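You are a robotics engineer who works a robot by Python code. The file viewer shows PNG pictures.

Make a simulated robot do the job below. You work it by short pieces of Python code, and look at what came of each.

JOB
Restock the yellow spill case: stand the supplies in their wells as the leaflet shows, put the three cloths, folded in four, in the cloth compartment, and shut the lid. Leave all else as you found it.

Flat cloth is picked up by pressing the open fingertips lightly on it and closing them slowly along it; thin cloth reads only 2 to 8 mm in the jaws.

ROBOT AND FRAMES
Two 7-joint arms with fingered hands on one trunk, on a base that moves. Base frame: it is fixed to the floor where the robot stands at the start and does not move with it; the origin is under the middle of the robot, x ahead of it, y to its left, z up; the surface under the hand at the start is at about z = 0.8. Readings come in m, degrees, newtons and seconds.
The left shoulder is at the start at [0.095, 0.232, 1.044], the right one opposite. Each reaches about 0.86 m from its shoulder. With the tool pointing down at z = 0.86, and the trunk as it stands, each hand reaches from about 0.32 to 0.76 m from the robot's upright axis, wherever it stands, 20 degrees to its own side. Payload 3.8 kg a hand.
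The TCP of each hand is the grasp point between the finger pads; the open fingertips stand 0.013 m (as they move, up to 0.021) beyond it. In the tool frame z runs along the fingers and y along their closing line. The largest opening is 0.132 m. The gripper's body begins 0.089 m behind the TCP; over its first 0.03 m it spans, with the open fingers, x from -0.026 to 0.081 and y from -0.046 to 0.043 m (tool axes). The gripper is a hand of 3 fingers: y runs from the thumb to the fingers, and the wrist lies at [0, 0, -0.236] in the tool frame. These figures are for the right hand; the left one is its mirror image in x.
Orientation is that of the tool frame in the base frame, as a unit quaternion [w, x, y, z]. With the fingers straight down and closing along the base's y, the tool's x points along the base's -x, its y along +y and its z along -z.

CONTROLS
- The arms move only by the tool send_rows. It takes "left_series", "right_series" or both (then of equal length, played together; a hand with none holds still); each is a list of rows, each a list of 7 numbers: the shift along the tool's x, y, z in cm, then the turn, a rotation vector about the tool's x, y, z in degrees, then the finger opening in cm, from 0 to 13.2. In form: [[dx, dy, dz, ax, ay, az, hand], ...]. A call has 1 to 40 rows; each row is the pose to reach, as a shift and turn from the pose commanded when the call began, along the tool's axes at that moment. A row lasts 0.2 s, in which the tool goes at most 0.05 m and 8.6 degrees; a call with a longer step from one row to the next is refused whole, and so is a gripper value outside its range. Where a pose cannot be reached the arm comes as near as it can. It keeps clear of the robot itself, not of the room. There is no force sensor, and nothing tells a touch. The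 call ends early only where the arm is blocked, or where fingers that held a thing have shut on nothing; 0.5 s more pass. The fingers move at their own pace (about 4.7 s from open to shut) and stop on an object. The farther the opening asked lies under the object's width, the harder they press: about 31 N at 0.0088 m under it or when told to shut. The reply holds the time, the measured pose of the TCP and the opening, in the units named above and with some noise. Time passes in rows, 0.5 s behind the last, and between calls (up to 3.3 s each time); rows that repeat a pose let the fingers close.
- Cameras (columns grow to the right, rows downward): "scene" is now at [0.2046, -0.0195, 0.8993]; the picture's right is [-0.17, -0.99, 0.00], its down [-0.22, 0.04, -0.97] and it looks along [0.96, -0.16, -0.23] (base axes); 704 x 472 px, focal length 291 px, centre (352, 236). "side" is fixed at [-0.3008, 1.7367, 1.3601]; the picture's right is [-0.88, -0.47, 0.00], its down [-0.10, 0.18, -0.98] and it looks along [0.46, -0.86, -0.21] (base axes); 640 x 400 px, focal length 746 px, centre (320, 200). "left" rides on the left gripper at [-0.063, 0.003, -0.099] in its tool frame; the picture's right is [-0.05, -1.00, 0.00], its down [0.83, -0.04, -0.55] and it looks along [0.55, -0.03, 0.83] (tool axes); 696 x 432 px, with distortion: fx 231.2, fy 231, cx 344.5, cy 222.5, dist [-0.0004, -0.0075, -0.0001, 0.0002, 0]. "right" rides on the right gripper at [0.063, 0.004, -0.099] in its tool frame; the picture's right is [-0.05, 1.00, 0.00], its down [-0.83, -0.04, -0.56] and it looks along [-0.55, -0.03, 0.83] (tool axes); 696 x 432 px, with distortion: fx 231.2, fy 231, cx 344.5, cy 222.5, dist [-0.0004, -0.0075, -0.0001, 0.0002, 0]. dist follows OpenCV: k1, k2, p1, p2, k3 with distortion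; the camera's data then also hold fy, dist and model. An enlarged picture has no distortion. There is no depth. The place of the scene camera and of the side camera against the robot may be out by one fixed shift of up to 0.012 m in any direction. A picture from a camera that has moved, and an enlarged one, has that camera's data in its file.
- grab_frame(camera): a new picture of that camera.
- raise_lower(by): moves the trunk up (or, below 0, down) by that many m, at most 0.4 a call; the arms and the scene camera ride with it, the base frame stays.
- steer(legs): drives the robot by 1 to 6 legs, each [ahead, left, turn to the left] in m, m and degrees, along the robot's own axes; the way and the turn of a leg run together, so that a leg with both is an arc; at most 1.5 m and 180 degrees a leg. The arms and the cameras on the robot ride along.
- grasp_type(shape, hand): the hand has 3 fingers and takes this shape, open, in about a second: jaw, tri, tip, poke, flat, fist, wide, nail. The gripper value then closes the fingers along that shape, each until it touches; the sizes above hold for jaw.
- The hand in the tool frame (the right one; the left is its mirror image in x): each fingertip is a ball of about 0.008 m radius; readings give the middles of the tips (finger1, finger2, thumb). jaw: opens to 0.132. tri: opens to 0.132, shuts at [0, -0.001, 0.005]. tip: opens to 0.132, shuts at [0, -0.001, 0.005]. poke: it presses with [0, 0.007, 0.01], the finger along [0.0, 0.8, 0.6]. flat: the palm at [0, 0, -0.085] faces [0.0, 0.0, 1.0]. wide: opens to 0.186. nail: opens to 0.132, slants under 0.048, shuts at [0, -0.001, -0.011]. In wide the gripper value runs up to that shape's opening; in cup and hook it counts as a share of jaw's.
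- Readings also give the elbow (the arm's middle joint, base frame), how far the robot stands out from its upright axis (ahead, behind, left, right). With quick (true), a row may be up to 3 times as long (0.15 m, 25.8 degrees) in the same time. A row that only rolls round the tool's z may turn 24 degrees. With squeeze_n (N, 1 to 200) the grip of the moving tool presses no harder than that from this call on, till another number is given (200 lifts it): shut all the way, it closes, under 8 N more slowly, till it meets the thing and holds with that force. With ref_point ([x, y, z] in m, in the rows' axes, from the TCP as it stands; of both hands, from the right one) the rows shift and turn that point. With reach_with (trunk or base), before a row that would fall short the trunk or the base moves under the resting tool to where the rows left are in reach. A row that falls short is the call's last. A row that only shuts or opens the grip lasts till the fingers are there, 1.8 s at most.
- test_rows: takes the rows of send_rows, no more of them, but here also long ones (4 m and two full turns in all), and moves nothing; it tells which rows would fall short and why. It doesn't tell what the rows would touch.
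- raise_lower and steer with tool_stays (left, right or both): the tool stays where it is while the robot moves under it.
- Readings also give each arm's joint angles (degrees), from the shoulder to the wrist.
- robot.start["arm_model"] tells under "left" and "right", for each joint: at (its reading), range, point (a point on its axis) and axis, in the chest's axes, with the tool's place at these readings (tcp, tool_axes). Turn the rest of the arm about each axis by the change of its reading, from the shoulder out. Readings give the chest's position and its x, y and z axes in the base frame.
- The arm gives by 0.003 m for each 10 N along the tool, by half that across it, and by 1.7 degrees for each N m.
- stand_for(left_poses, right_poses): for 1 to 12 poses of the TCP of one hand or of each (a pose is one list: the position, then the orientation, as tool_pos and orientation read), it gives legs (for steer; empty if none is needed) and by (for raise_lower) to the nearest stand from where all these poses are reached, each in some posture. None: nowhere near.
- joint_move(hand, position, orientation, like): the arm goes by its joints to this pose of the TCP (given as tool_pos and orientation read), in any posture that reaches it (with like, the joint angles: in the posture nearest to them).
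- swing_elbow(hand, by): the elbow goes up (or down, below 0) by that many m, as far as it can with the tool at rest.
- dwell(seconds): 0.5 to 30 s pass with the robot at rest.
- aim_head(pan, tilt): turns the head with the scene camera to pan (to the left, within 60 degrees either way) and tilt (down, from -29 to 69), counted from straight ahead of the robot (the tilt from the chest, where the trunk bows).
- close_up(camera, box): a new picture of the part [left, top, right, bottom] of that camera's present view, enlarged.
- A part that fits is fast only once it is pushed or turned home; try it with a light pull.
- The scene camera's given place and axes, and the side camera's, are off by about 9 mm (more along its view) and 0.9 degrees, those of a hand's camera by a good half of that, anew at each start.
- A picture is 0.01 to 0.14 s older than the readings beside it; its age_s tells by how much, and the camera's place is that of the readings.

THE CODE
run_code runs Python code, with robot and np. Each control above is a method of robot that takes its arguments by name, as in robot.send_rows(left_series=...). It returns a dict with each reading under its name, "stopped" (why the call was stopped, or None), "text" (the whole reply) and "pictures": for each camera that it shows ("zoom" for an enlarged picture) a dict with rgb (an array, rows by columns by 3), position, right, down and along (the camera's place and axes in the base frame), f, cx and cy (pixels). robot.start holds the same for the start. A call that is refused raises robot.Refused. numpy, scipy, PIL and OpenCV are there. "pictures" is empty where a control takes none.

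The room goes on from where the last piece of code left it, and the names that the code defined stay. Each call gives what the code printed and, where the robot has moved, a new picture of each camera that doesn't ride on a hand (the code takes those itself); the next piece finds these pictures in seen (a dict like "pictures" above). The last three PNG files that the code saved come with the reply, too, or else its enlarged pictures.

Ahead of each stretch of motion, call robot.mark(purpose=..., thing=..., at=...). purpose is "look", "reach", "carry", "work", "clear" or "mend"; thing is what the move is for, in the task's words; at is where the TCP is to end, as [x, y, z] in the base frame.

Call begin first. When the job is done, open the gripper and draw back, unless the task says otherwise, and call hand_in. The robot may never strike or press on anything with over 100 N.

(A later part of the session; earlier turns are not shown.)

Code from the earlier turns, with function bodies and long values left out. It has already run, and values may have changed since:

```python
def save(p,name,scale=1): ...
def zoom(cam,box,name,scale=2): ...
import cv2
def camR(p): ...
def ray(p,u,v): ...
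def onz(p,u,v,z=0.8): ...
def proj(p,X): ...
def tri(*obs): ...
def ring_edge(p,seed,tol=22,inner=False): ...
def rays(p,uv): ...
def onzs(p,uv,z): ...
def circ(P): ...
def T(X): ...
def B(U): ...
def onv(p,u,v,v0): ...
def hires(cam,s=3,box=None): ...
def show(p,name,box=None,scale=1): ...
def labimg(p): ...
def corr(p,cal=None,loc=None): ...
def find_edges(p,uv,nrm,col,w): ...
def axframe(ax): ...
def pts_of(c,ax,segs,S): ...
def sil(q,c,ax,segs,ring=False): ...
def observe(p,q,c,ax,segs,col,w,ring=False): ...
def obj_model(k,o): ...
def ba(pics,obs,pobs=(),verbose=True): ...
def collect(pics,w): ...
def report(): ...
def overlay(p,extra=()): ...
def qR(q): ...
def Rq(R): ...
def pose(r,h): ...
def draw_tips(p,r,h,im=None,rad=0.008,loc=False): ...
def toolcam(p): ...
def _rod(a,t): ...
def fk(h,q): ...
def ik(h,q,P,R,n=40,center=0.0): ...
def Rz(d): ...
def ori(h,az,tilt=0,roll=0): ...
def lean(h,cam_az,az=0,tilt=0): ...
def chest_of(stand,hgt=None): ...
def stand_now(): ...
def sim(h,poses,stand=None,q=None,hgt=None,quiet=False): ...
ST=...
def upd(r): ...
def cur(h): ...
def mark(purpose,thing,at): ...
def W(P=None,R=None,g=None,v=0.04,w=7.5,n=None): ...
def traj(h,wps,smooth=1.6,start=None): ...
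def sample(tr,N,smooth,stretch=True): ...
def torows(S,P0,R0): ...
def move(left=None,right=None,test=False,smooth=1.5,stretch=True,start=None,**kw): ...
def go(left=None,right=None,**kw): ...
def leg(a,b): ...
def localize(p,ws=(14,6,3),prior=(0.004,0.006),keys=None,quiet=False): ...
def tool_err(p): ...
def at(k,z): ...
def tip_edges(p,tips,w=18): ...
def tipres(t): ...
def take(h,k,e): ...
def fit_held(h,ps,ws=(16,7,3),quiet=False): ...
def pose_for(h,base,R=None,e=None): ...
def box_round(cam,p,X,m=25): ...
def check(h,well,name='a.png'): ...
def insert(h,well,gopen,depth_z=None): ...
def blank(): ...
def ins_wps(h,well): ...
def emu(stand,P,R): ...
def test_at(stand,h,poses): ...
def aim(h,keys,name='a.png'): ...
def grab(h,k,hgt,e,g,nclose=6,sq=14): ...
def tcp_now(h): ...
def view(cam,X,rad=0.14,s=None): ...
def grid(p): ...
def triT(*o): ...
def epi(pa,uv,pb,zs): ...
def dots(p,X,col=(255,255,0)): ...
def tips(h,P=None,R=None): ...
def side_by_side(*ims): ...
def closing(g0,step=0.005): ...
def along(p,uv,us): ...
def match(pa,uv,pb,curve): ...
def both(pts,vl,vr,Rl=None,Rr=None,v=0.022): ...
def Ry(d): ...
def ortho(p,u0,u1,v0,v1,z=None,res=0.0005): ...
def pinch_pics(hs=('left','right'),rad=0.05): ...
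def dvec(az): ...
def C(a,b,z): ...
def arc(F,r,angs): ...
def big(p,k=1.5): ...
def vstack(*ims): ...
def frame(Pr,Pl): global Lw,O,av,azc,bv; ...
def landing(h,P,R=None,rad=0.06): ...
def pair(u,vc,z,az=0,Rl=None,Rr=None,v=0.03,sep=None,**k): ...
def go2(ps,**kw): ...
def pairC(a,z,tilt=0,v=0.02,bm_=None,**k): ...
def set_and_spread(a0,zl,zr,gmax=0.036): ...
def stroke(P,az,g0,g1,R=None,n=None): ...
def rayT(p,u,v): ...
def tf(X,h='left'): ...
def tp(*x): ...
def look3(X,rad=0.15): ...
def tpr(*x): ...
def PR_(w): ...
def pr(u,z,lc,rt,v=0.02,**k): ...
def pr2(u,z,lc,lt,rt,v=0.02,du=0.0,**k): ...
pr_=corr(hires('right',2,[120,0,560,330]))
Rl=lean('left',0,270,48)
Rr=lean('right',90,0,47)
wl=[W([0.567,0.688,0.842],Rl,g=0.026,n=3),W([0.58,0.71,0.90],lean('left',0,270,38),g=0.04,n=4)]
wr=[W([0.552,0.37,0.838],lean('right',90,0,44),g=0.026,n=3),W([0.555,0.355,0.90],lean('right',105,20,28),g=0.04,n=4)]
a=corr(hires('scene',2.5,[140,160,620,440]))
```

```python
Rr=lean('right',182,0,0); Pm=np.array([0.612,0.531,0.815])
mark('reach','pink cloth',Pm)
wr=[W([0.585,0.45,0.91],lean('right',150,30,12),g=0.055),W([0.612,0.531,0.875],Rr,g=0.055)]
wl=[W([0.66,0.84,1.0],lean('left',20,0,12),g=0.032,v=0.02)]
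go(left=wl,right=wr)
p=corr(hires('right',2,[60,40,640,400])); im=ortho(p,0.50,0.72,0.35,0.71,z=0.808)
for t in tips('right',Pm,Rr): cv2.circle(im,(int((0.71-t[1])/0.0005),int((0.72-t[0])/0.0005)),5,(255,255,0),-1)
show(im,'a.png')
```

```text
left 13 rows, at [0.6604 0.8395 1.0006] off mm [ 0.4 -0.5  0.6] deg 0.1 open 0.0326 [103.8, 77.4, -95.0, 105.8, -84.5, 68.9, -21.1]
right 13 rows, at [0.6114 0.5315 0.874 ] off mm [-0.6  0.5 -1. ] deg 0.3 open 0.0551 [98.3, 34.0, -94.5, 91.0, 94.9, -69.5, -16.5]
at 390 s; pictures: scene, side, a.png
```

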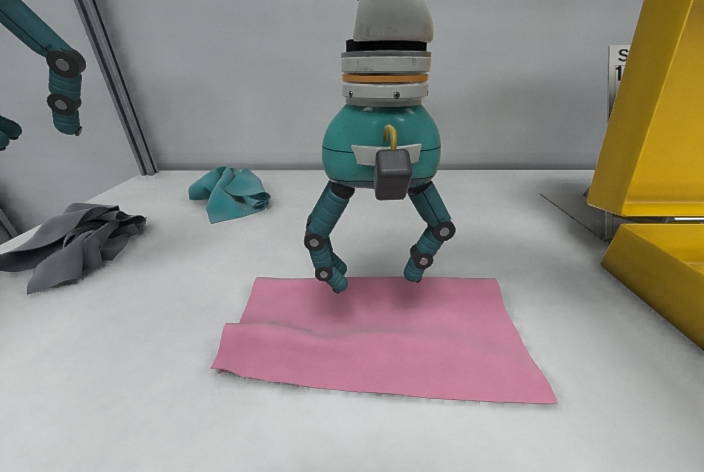

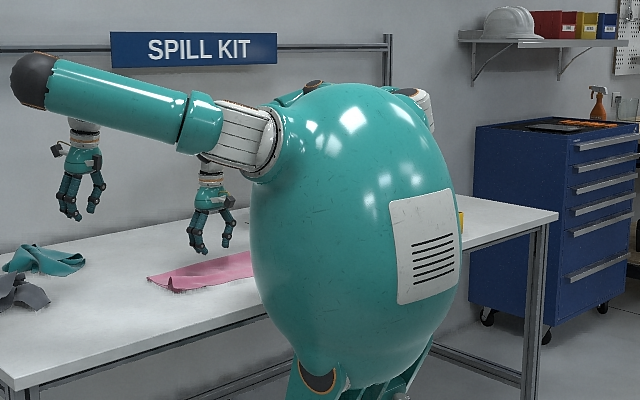

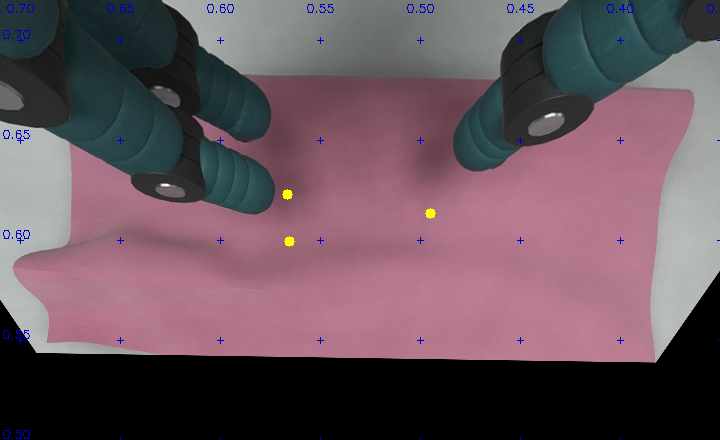

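```python
Rr=lean('right',178,0,0); Pm=np.array([0.609,0.528,0.815])
go(right=[W(Pm+[0,0,0.012],Rr,v=0.016),W(Pm,Rr,v=0.005)],smooth=0.6)
mark('work','pink cloth',Pm)
go(right=closing(0.055),start={'right':(Pm,Rr)},squeeze_n=25,smooth=0.3)
print(ST['right_fingertips'])
a=view('scene',Pm,0.17); b=view('right',Pm,0.06,3)
show(side_by_side(a['rgb'],b['rgb']),'a.png')
```

```text
right 6 rows, at [0.6099 0.5275 0.8175] off mm [ 0.9 -0.5  2.5] deg 0.4 open 0.0554 [93.9, 31.4, -98.1, 88.4, 90.5, -64.5, -12.1]
right 14 rows, at [0.6094 0.5281 0.817 ] off mm [0.4 0.1 2. ] deg 0.4 open 0.0099 [93.8, 31.4, -98.1, 88.6, 90.2, -64.3, -11.9]
[[0.0117, 0.009, 0.0029], [-0.0114, 0.0099, 0.0036], [0.0001, -0.0066, 0.001]]
at 396 s; pictures: scene, side, a.png
```

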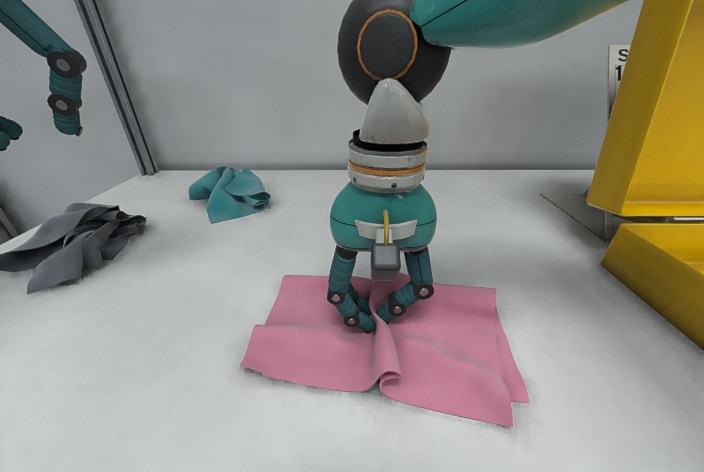

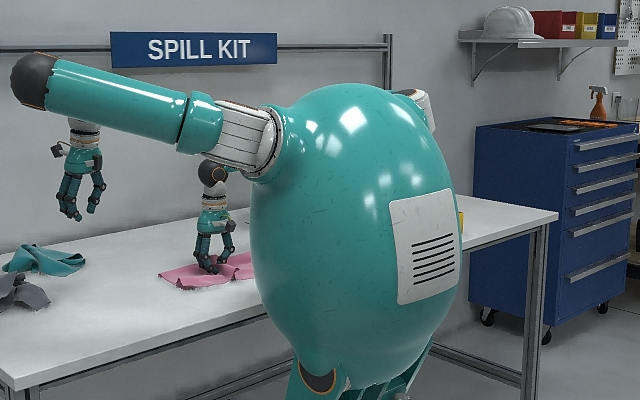

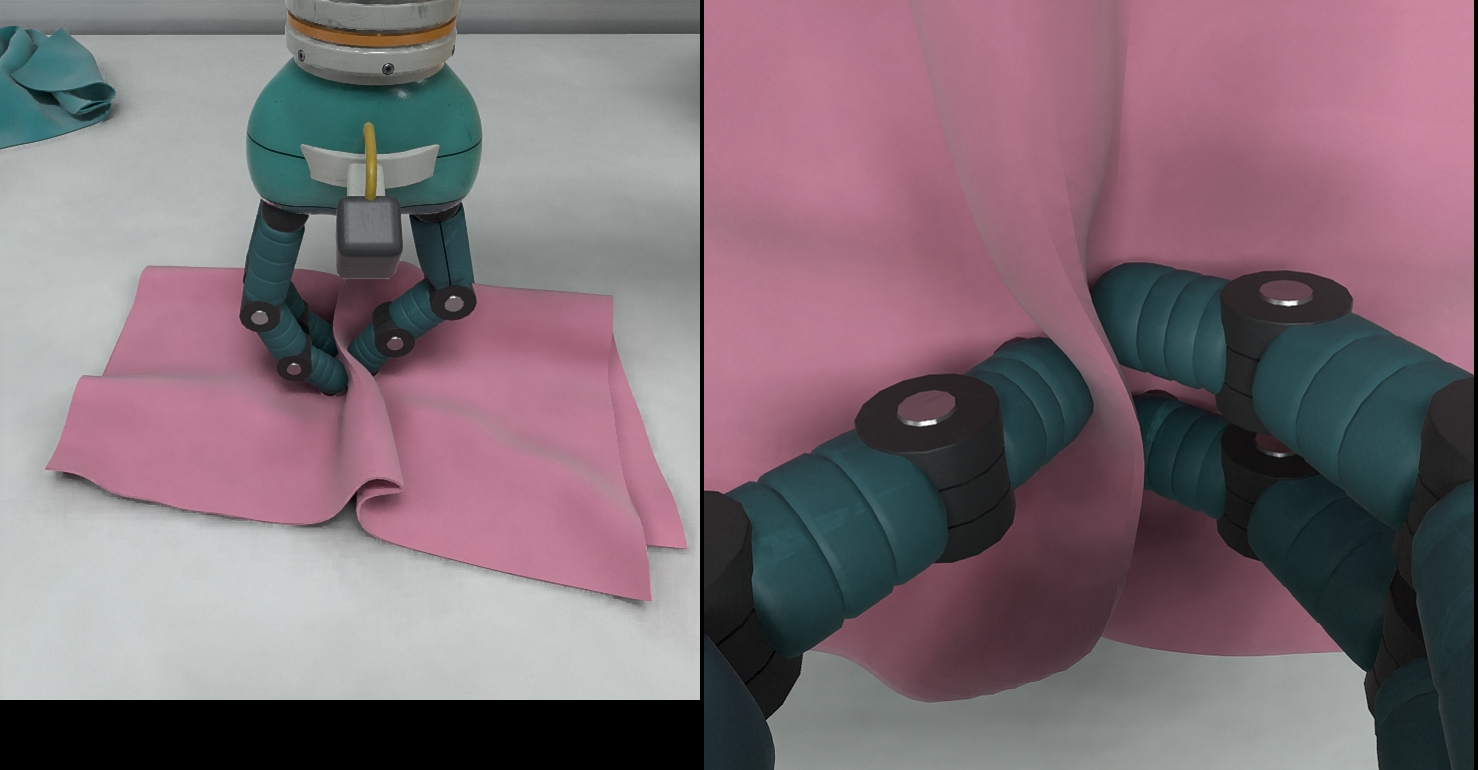

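```python
mark('work','pink cloth',[0.57,0.44,1.04])
wp=[W([0.609,0.528,0.85],Rr,v=0.012),W([0.607,0.526,0.96],Rr,v=0.022),W([0.59,0.49,1.02],lean('right',165,180,4),v=0.025),W([0.56,0.42,1.045],lean('right',135,180,8),v=0.025)]
go(right=wp,start={'right':(Pm,Rr)},squeeze_n=25)
a=view('scene',[0.56,0.42,0.96],0.12); b=view('right',[0.56,0.42,0.97],0.09,2.5)
show(side_by_side(grid(a),grid(b)),'a.png')
```

```text
right 17 rows, at [0.5593 0.4195 1.0449] off mm [-0.7 -0.5 -0.1] deg 0.2 open 0.0088 [112.5, 60.0, -90.7, 106.8, 117.3, -83.6, 20.6]
at 401 s; pictures: scene, side, a.png
```

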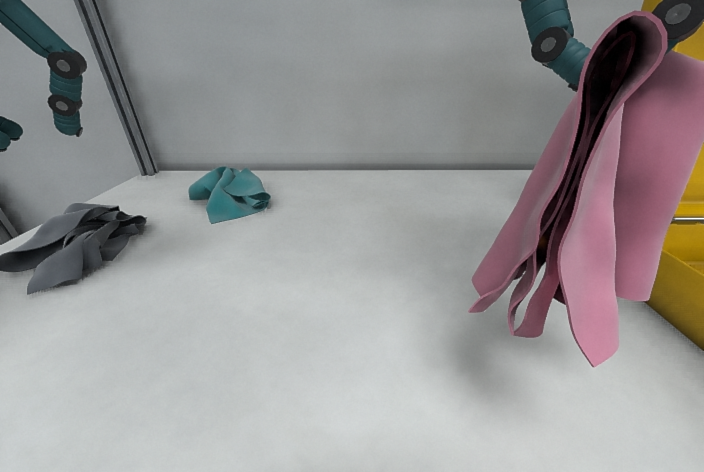

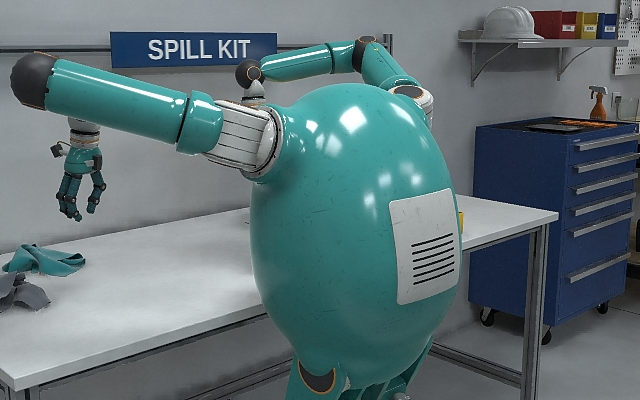

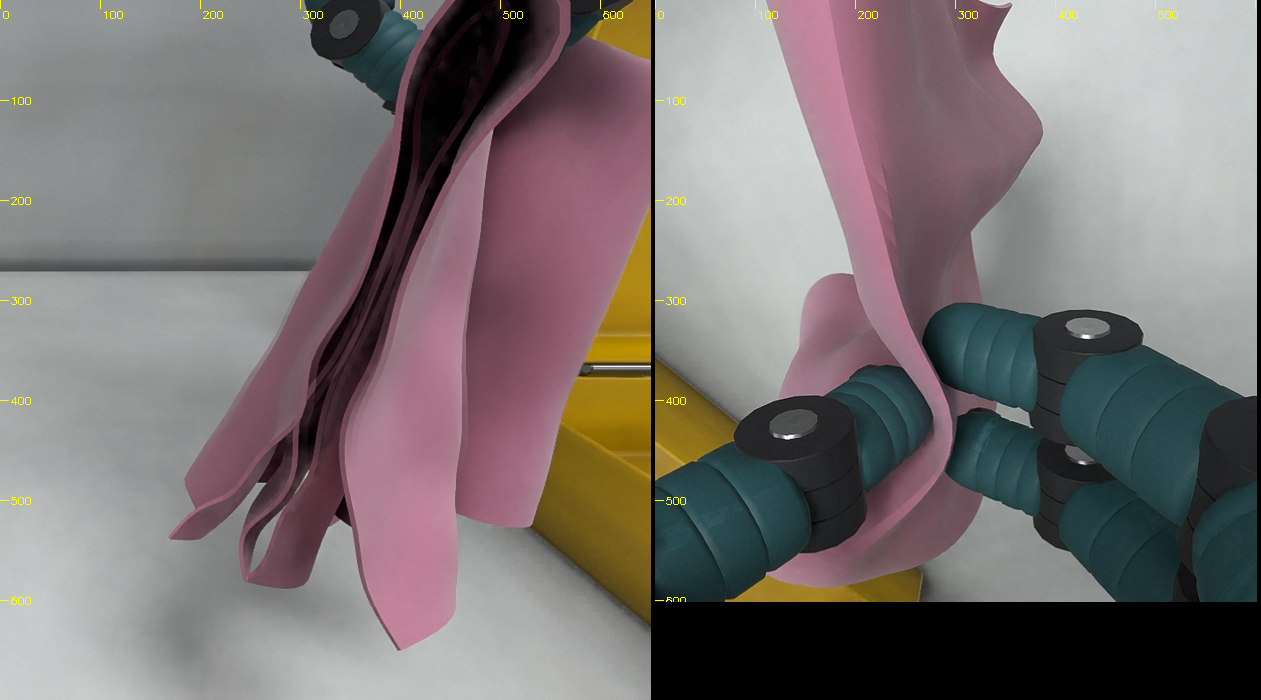

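```python
mark('carry','pink cloth',[0.60,0.102,0.842])
wp=[W([0.47,0.29,1.052],lean('right',110,180,14),v=0.035),W([0.37,0.16,1.052],lean('right',95,180,14),v=0.035),W([0.337,0.108,1.03],lean('right',90,180,14),v=0.025),W([0.338,0.102,0.985],lean('right',90,180,14),v=0.02),
    W([0.375,0.102,0.95],lean('right',90,180,16),v=0.02),W([0.435,0.102,0.915],lean('right',90,180,20),v=0.02),W([0.49,0.102,0.89],lean('right',90,180,24),v=0.02)]
go(right=wp)
upd(robot.aim_head(pan=-58,tilt=27))
a=view('scene',[0.44,0.10,0.87],0.12); b=view('right',[0.44,0.10,0.86],0.10,2.2)
show(side_by_side(grid(a),grid(b)),'a.png')
```

```text
right 25 rows, at [0.491  0.1028 0.8889] off mm [ 1.   0.8 -1.1] deg 0.5 open 0.0075 [97.1, 87.3, -116.6, 97.1, 112.8, -77.8, 17.9]
at 408 s; pictures: scene, side, a.png
```

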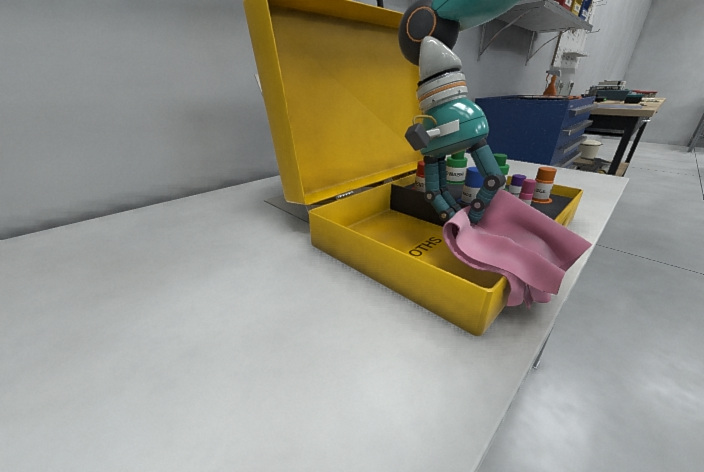

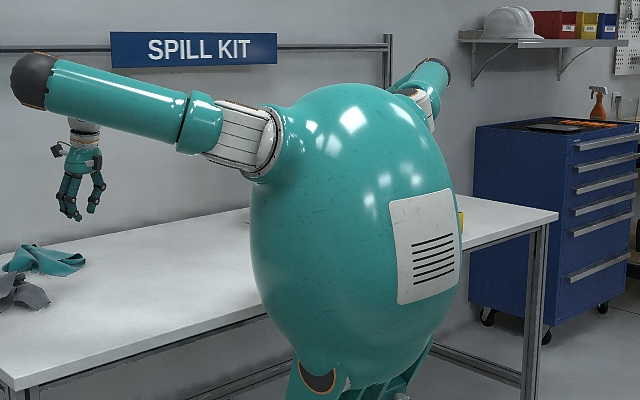

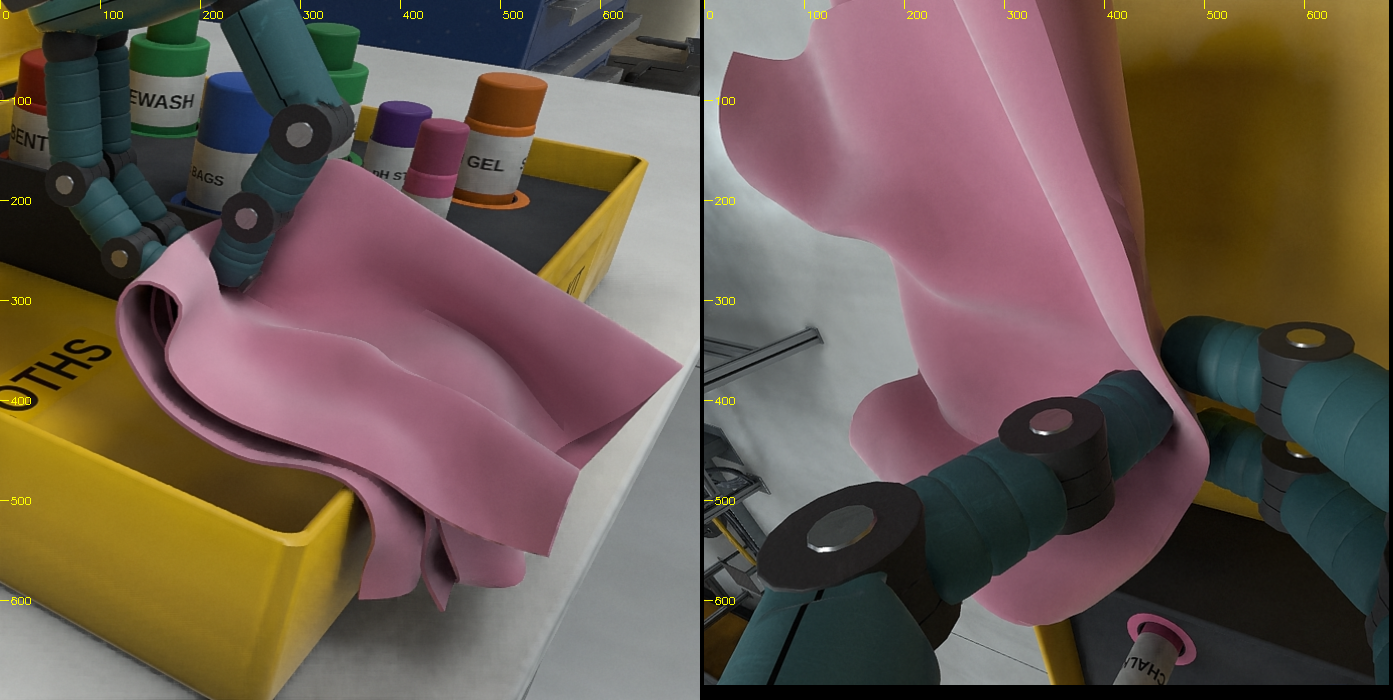

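```python
Pe=np.array([0.612,0.104,0.842]); Re=lean('right',90,180,23)
wp=[W([0.545,0.103,0.865],lean('right',90,180,24),v=0.014),W([0.585,0.104,0.848],Re,v=0.012),W(Pe,Re,v=0.01)]
go(right=wp)
a=view('scene',[0.53,0.10,0.84],0.12); b=corr(hires('right',2,[100,0,560,400]))
show(side_by_side(grid(a),grid(b)),'a.png')
```

```text
right 13 rows, at [0.6115 0.104  0.8416] off mm [-0.5 -0.  -0.4] deg 0.4 open 0.0075 [87.7, 63.3, -111.8, 59.4, 120.4, -81.8, 4.4]
at 411 s; pictures: scene, side, a.png
```

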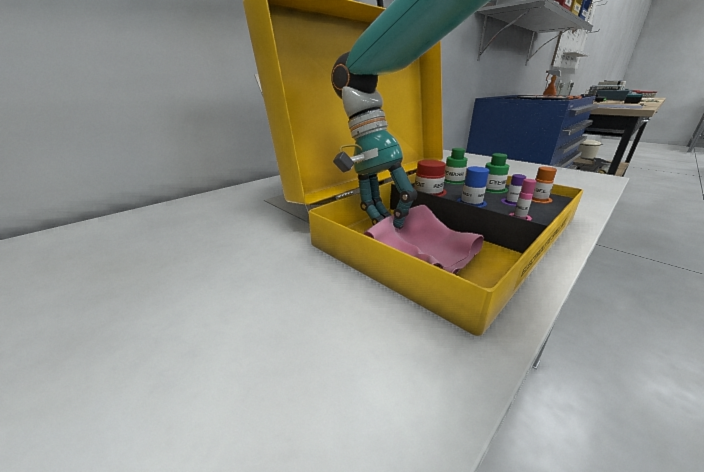

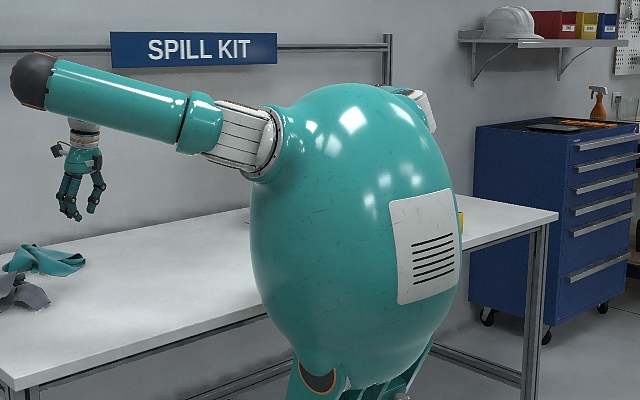

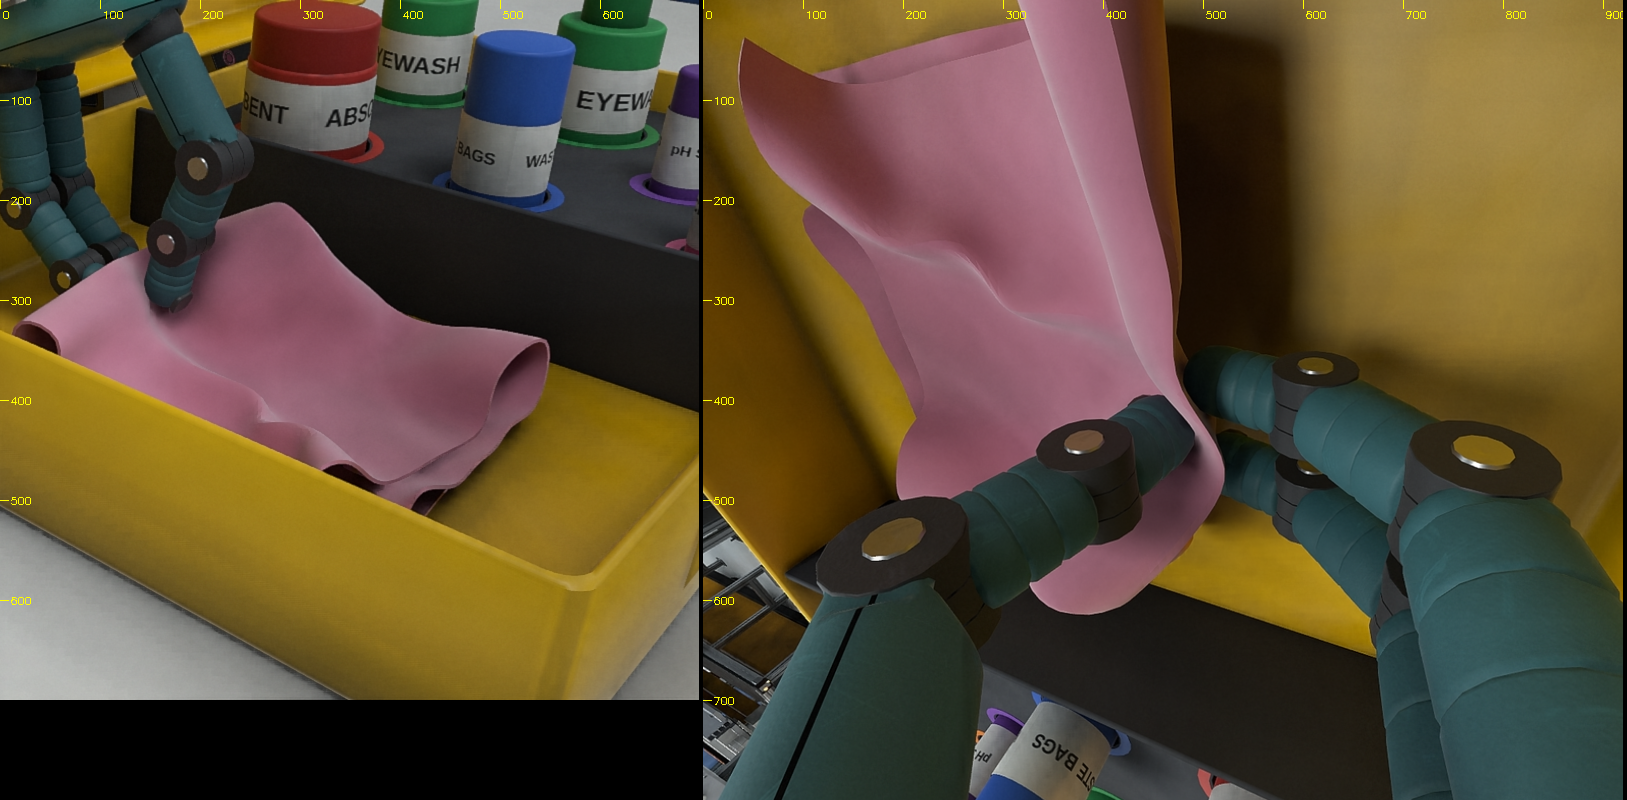

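```python
mark('clear','pink cloth',[0.55,0.16,0.99])
go(right=[W(Pe+[0.002,0,-0.002],Re,g=0.028,n=2),W([0.626,0.104,0.862],lean('right',90,180,18),g=0.03,n=3),W([0.605,0.108,0.92],lean('right',90,180,8),g=0.03,n=3),W([0.56,0.14,0.98],lean('right',90,180,0),g=0.03,n=3)],smooth=0.5)
a=view('scene',[0.55,0.10,0.83],0.12); b=corr(hires('right',3,[180,60,520,330]))
show(side_by_side(grid(a),ortho(b,0.42,0.70,-0.01,0.21,z=0.815,res=0.0004)),'a.png')
```

```text
right 12 rows, at [0.5596 0.1402 0.98  ] off mm [-0.4  0.2  0. ] deg 0.0 open 0.0299 [108.5, 96.9, -108.8, 109.7, 104.1, -72.9, 29.0]
at 414 s; pictures: scene, side, a.png
```

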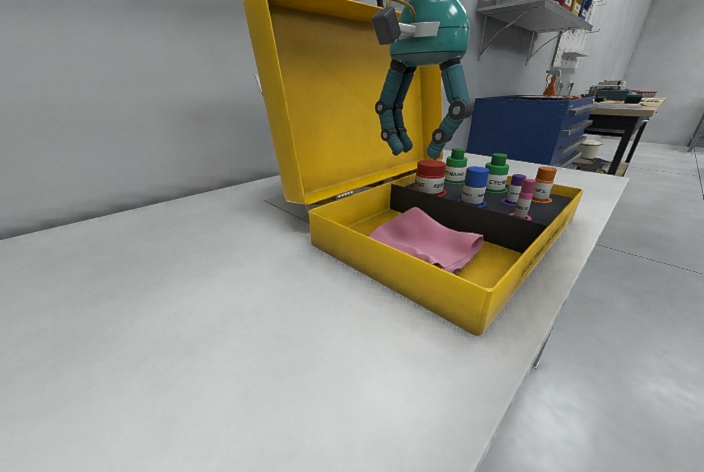

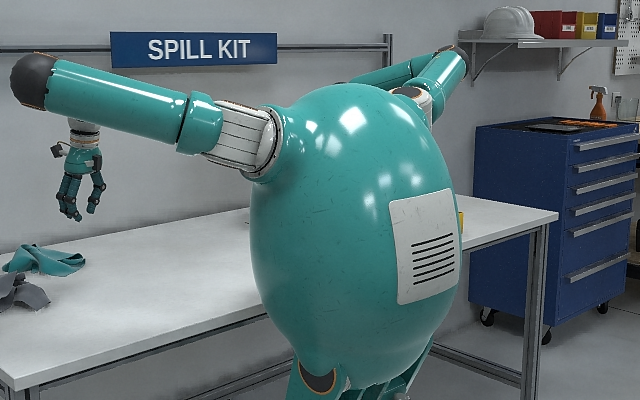

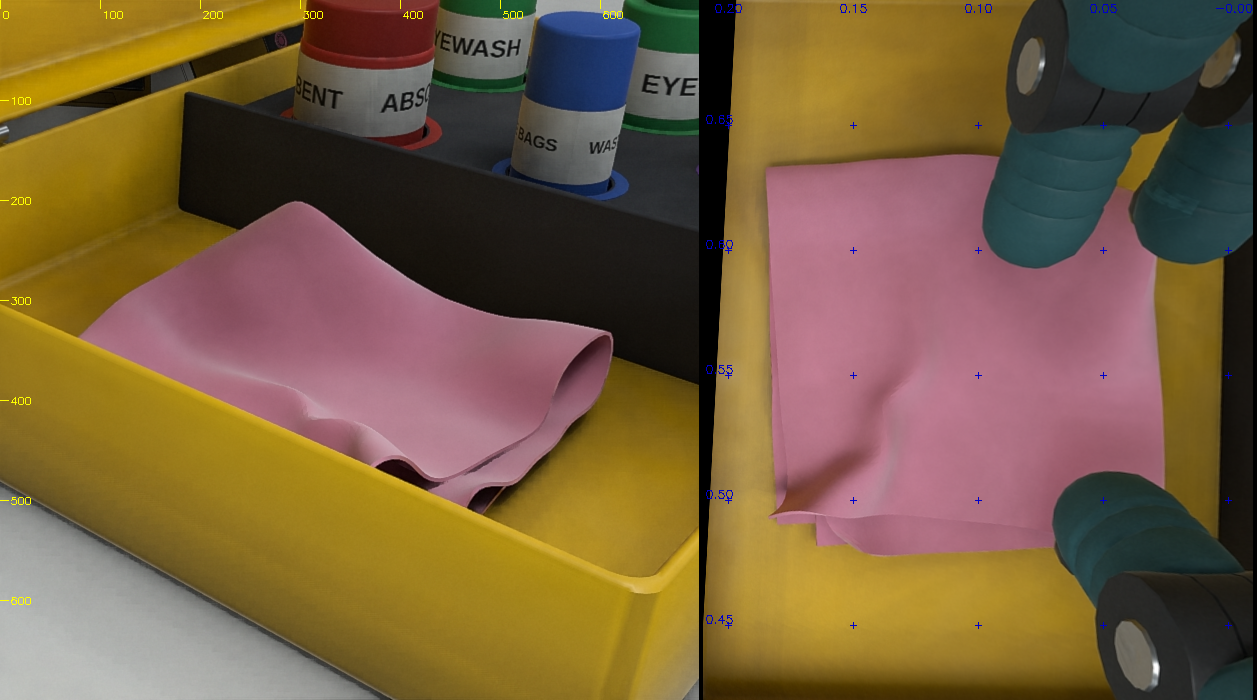

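```python
mark('look','grey cloth',cur('left')[0])
upd(robot.aim_head(pan=35,tilt=25))
X=[0.77,0.94,0.82]
a=view('scene',X,0.15); b=view('left',X,0.15); c=view('side',X,0.15)
def br(p,k=1.8): q=dict(p); q['rgb']=np.clip(255*(p['rgb']/255.)**(1/k),0,255).astype(np.uint8); return q
show(grid(br(a)),'a.png'); show(grid(br(b)),'b.png'); show(grid(br(c)),'c.png')
```

```text
at 416 s; pictures: scene, side, a.png, b.png, c.png
```

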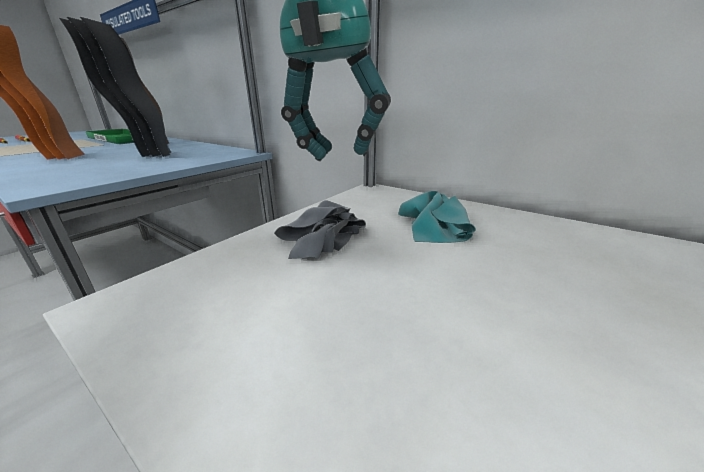

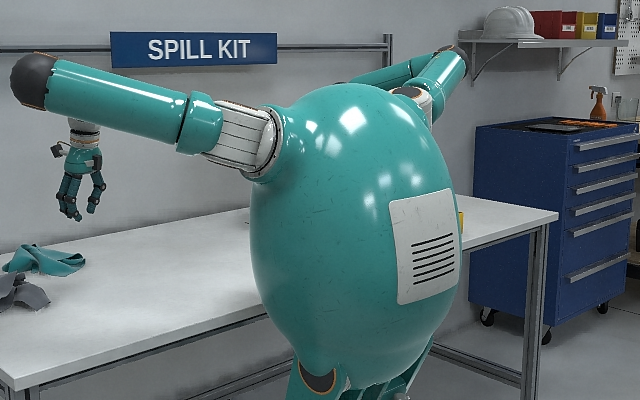

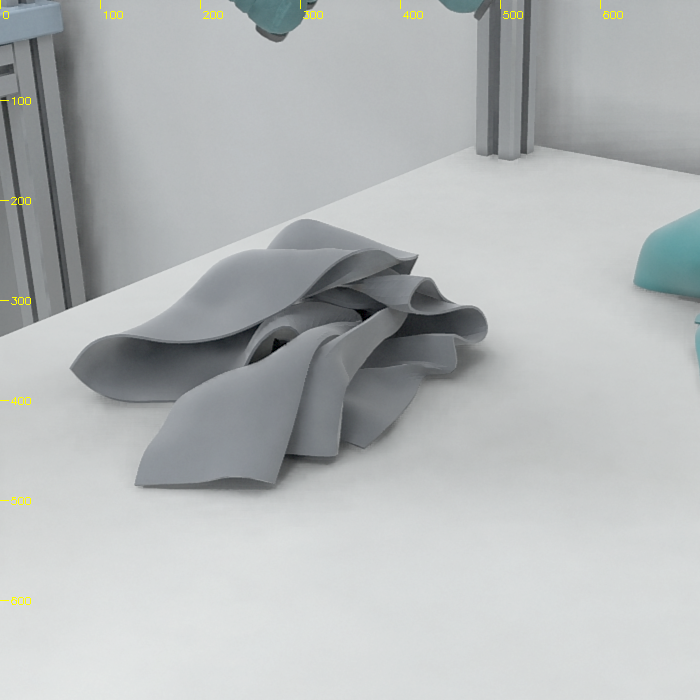

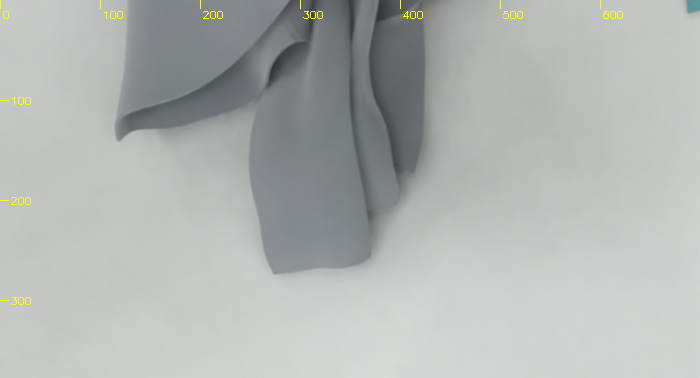

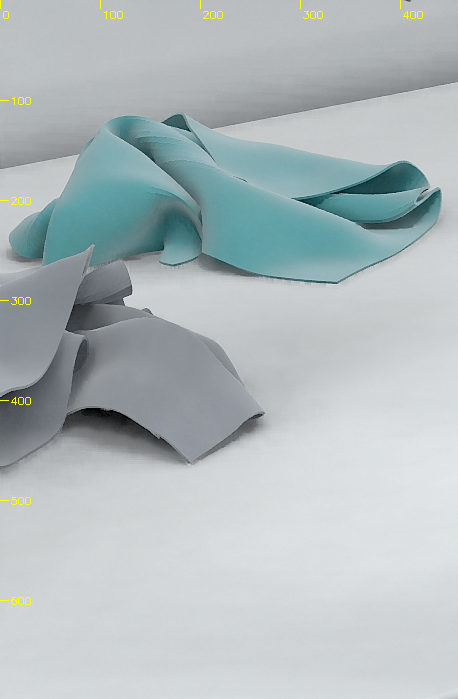

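```python
Xa,r=triT((a,135,486),(b,273,274),(c,190,463)); print('near corner',Xa.round(4),np.round(r,4))
Xb,r=triT((a,417,256),(c,93,245)); print('top corner',Xb.round(4),np.round(r,4))
a=view('scene',[0.79,0.93,0.835],0.085); c=view('side',[0.79,0.93,0.835],0.11)
show(grid(br(a)),'a.png'); show(grid(br(c)),'b.png',scale=1.5)
b=corr(hires('left',4,[230,0,470,140])); show(grid(br(b)),'c.png')
```

```text
near corner [0.6588 0.956  0.8021] [0.0013 0.0011 0.0008]
top corner [0.8045 0.9287 0.8556] [0.0011 0.0011]
at 416 s; pictures: a.png, b.png, c.png
```

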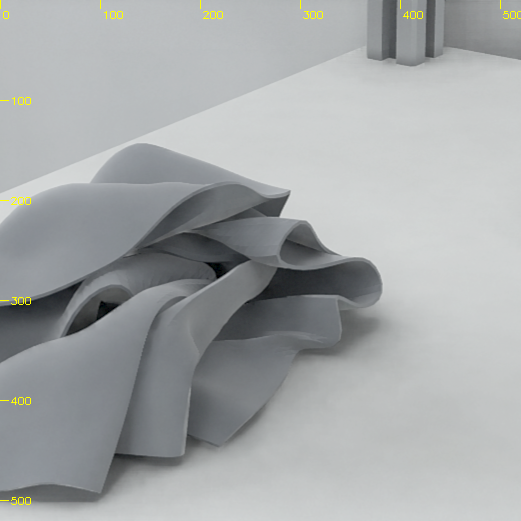

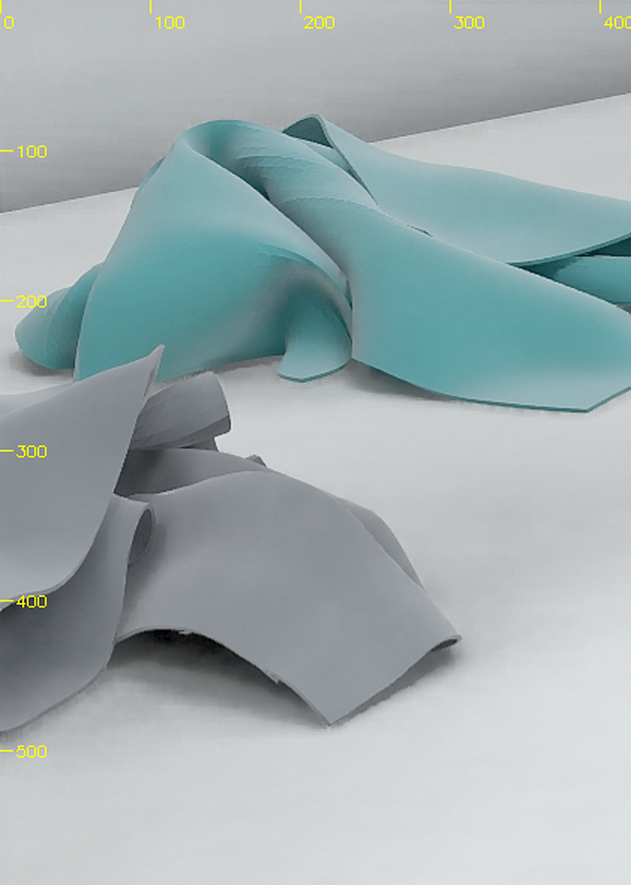

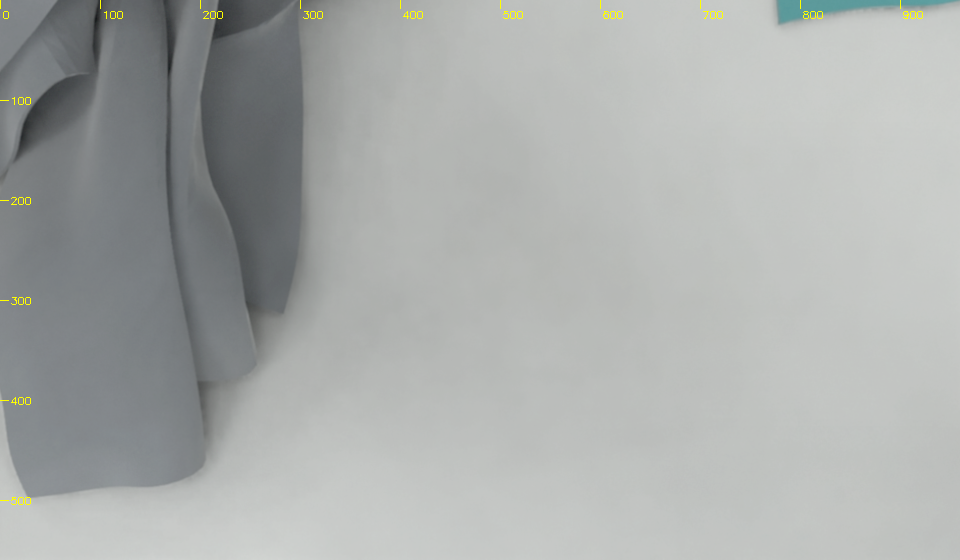

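```python
sc=[(108,230),(92,290),(75,345),(55,385),(0,405)]
for uv in [(290,192),(255,186),(220,183),(180,200),(150,230),(110,265),(60,290)]:
    X,r=match(a,uv,c,sc); print(uv,X.round(4),np.round(r,4))
c6=corr(hires('side',6,[0,255,70,320])); a6=view('scene',[0.80,0.93,0.845],0.045,6)
show(side_by_side(grid(br(c6)),grid(br(a6))),'a.png',scale=2)
print(T(a['position']))
```

```text
(290, 192) [0.8062 0.9295 0.8536] [0.0002 0.0002]
(255, 186) [0.7932 0.9341 0.8589] [0. 0.]
(220, 183) [0.781  0.9389 0.8627] [0. 0.]
(180, 200) [0.7694 0.9461 0.8591] [0. 0.]
(150, 230) [0.7624 0.9531 0.8498] [0.0001 0.0001]
(110, 265) [0.7531 0.9626 0.8386] [0. 0.]
(60, 290) [0.7403 0.973  0.8321] [0.0001 0.0001]
[0.3659 0.619  1.0543]
at 416 s; pictures: a.png
```

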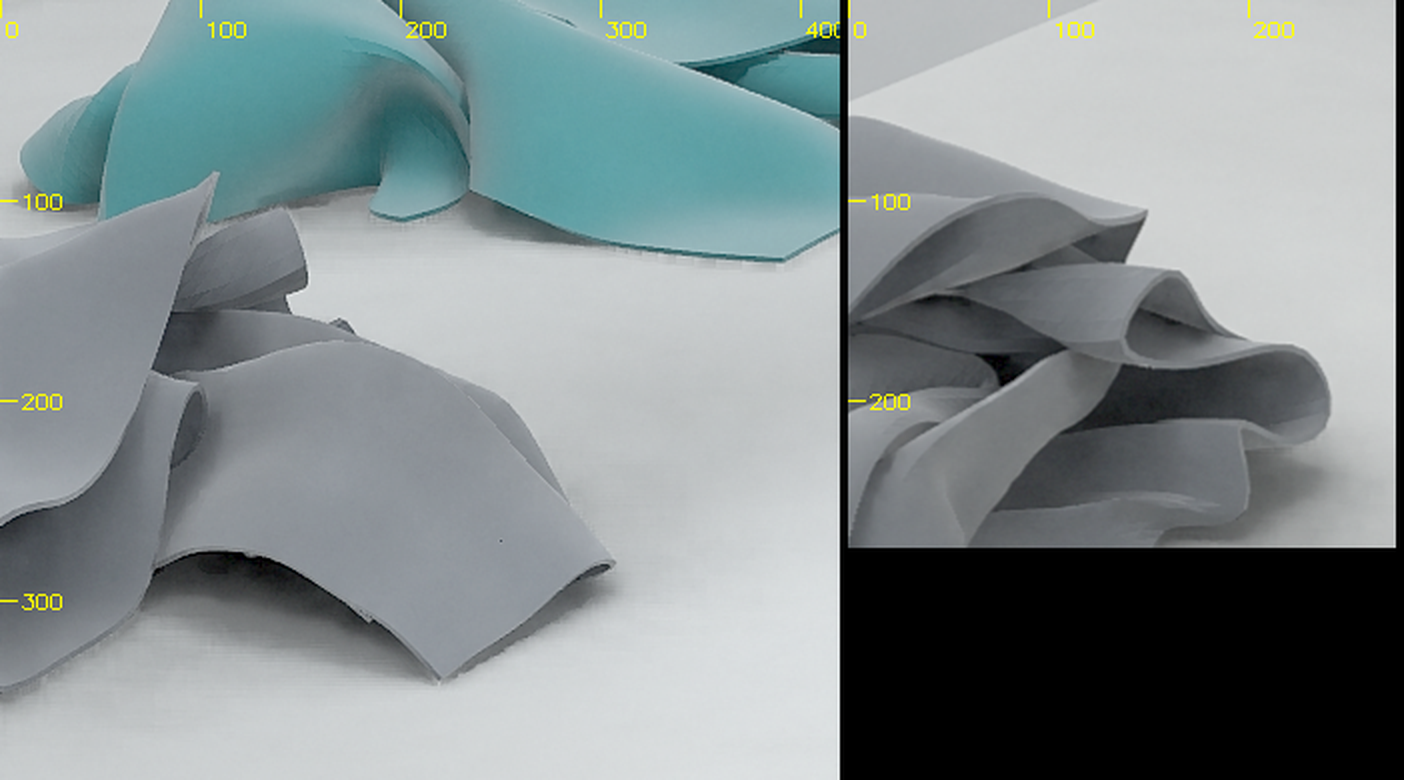

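```python
Rl=lean('left',340,70,52); Xc=np.array([0.808,0.930,0.855])
Ppre=np.array([0.780,0.890,0.895])
mark('reach','grey cloth corner',[0.798,0.948,0.865])
wl=[W([0.73,0.86,0.96],lean('left',358,50,32),g=0.026),W(Ppre,Rl,g=0.026,v=0.025)]
wr=[W([0.56,0.27,1.05],lean('right',75,55,35),g=0.028,v=0.02)]
sim('left',[PR_(w) for w in wl]+[(np.array([0.798,0.948,0.865]),Rl)])
go(left=wl,right=wr)
b=view('left',Xc,0.06,4); a=view('scene',Xc,0.06,6); c=view('side',Xc,0.07,6)
show(grid(br(b)),'a.png'); show(side_by_side(grid(br(a)),grid(br(c))),'b.png',scale=1.6)
```

```text
[0.73 0.86 0.96] err 0.000/0.000 [ 101.   61.  -99.   97. -110.   79.  -30.] elbow [0.46 0.97 1.26]
[0.78  0.89  0.895] err 0.000/0.000 [  96.   37. -111.   67. -117.   85.  -51.] elbow [0.51 0.87 1.2 ]
[0.798 0.948 0.865] err 0.000/0.000 [  90.   39. -111.   58. -120.   78.  -56.] elbow [0.5  0.88 1.17]
left 11 rows, at [0.7801 0.8893 0.8959] off mm [ 0.1 -0.7  0.9] deg 0.2 open 0.0258 [97.5, 36.1, -115.2, 66.7, -113.5, 83.1, -50.0]
right 11 rows, at [0.5593 0.2693 1.0503] off mm [-0.7 -0.7  0.3] deg 0.3 open 0.0282 [108.4, 109.5, -101.5, 127.0, 117.4, -46.9, 43.9]
at 418 s; pictures: scene, side, a.png, b.png
```

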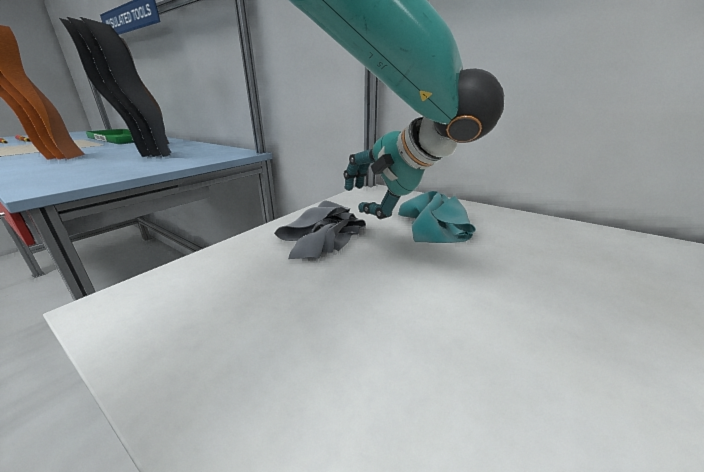

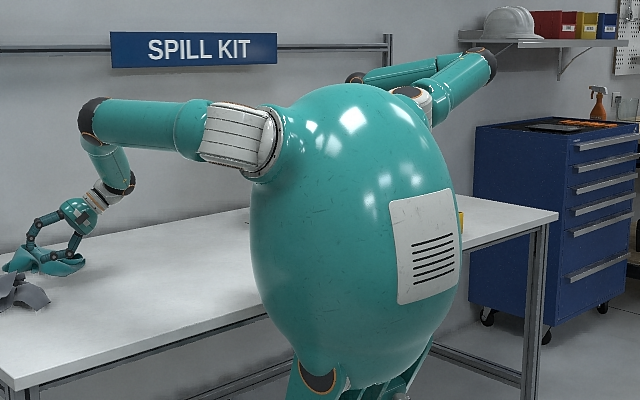

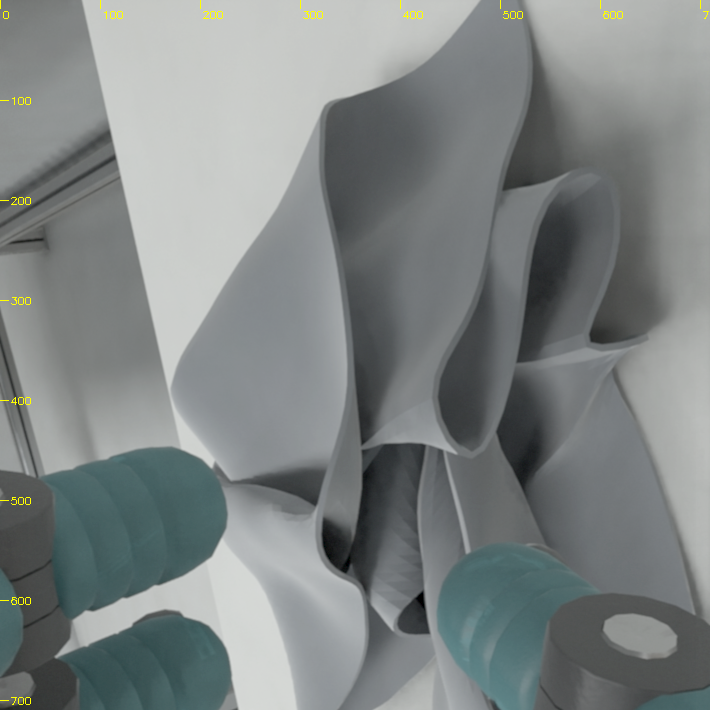

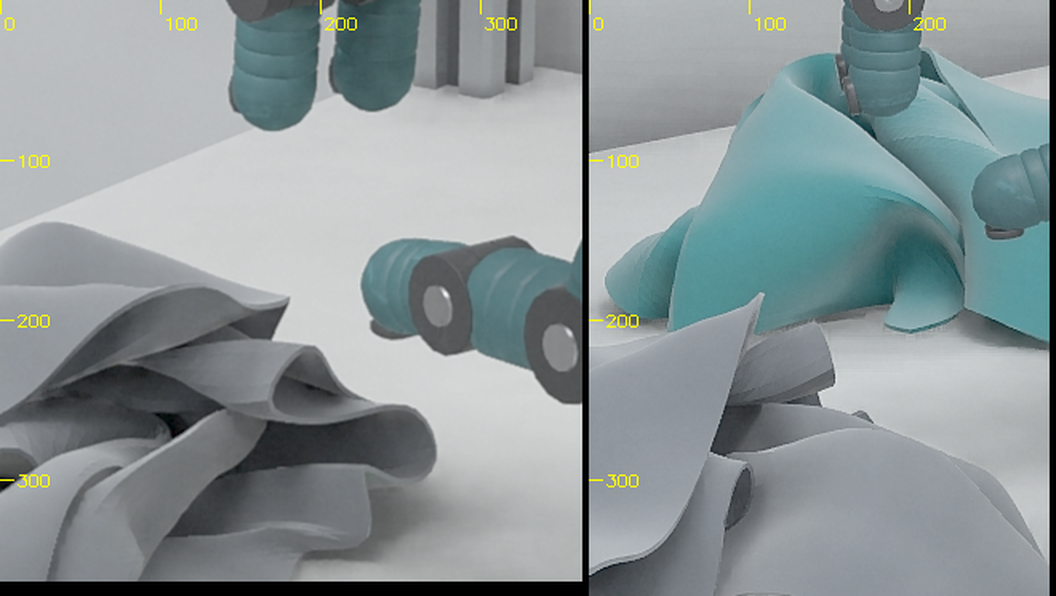

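```python
b=corr(hires('left',2.6,[230,60,560,432])); show(grid(br(b)),'a.png')
a=view('scene',[0.77,0.96,0.82],0.13,6); show(grid(br(a)),'b.png')
```

```text
at 418 s; pictures: a.png, b.png
```

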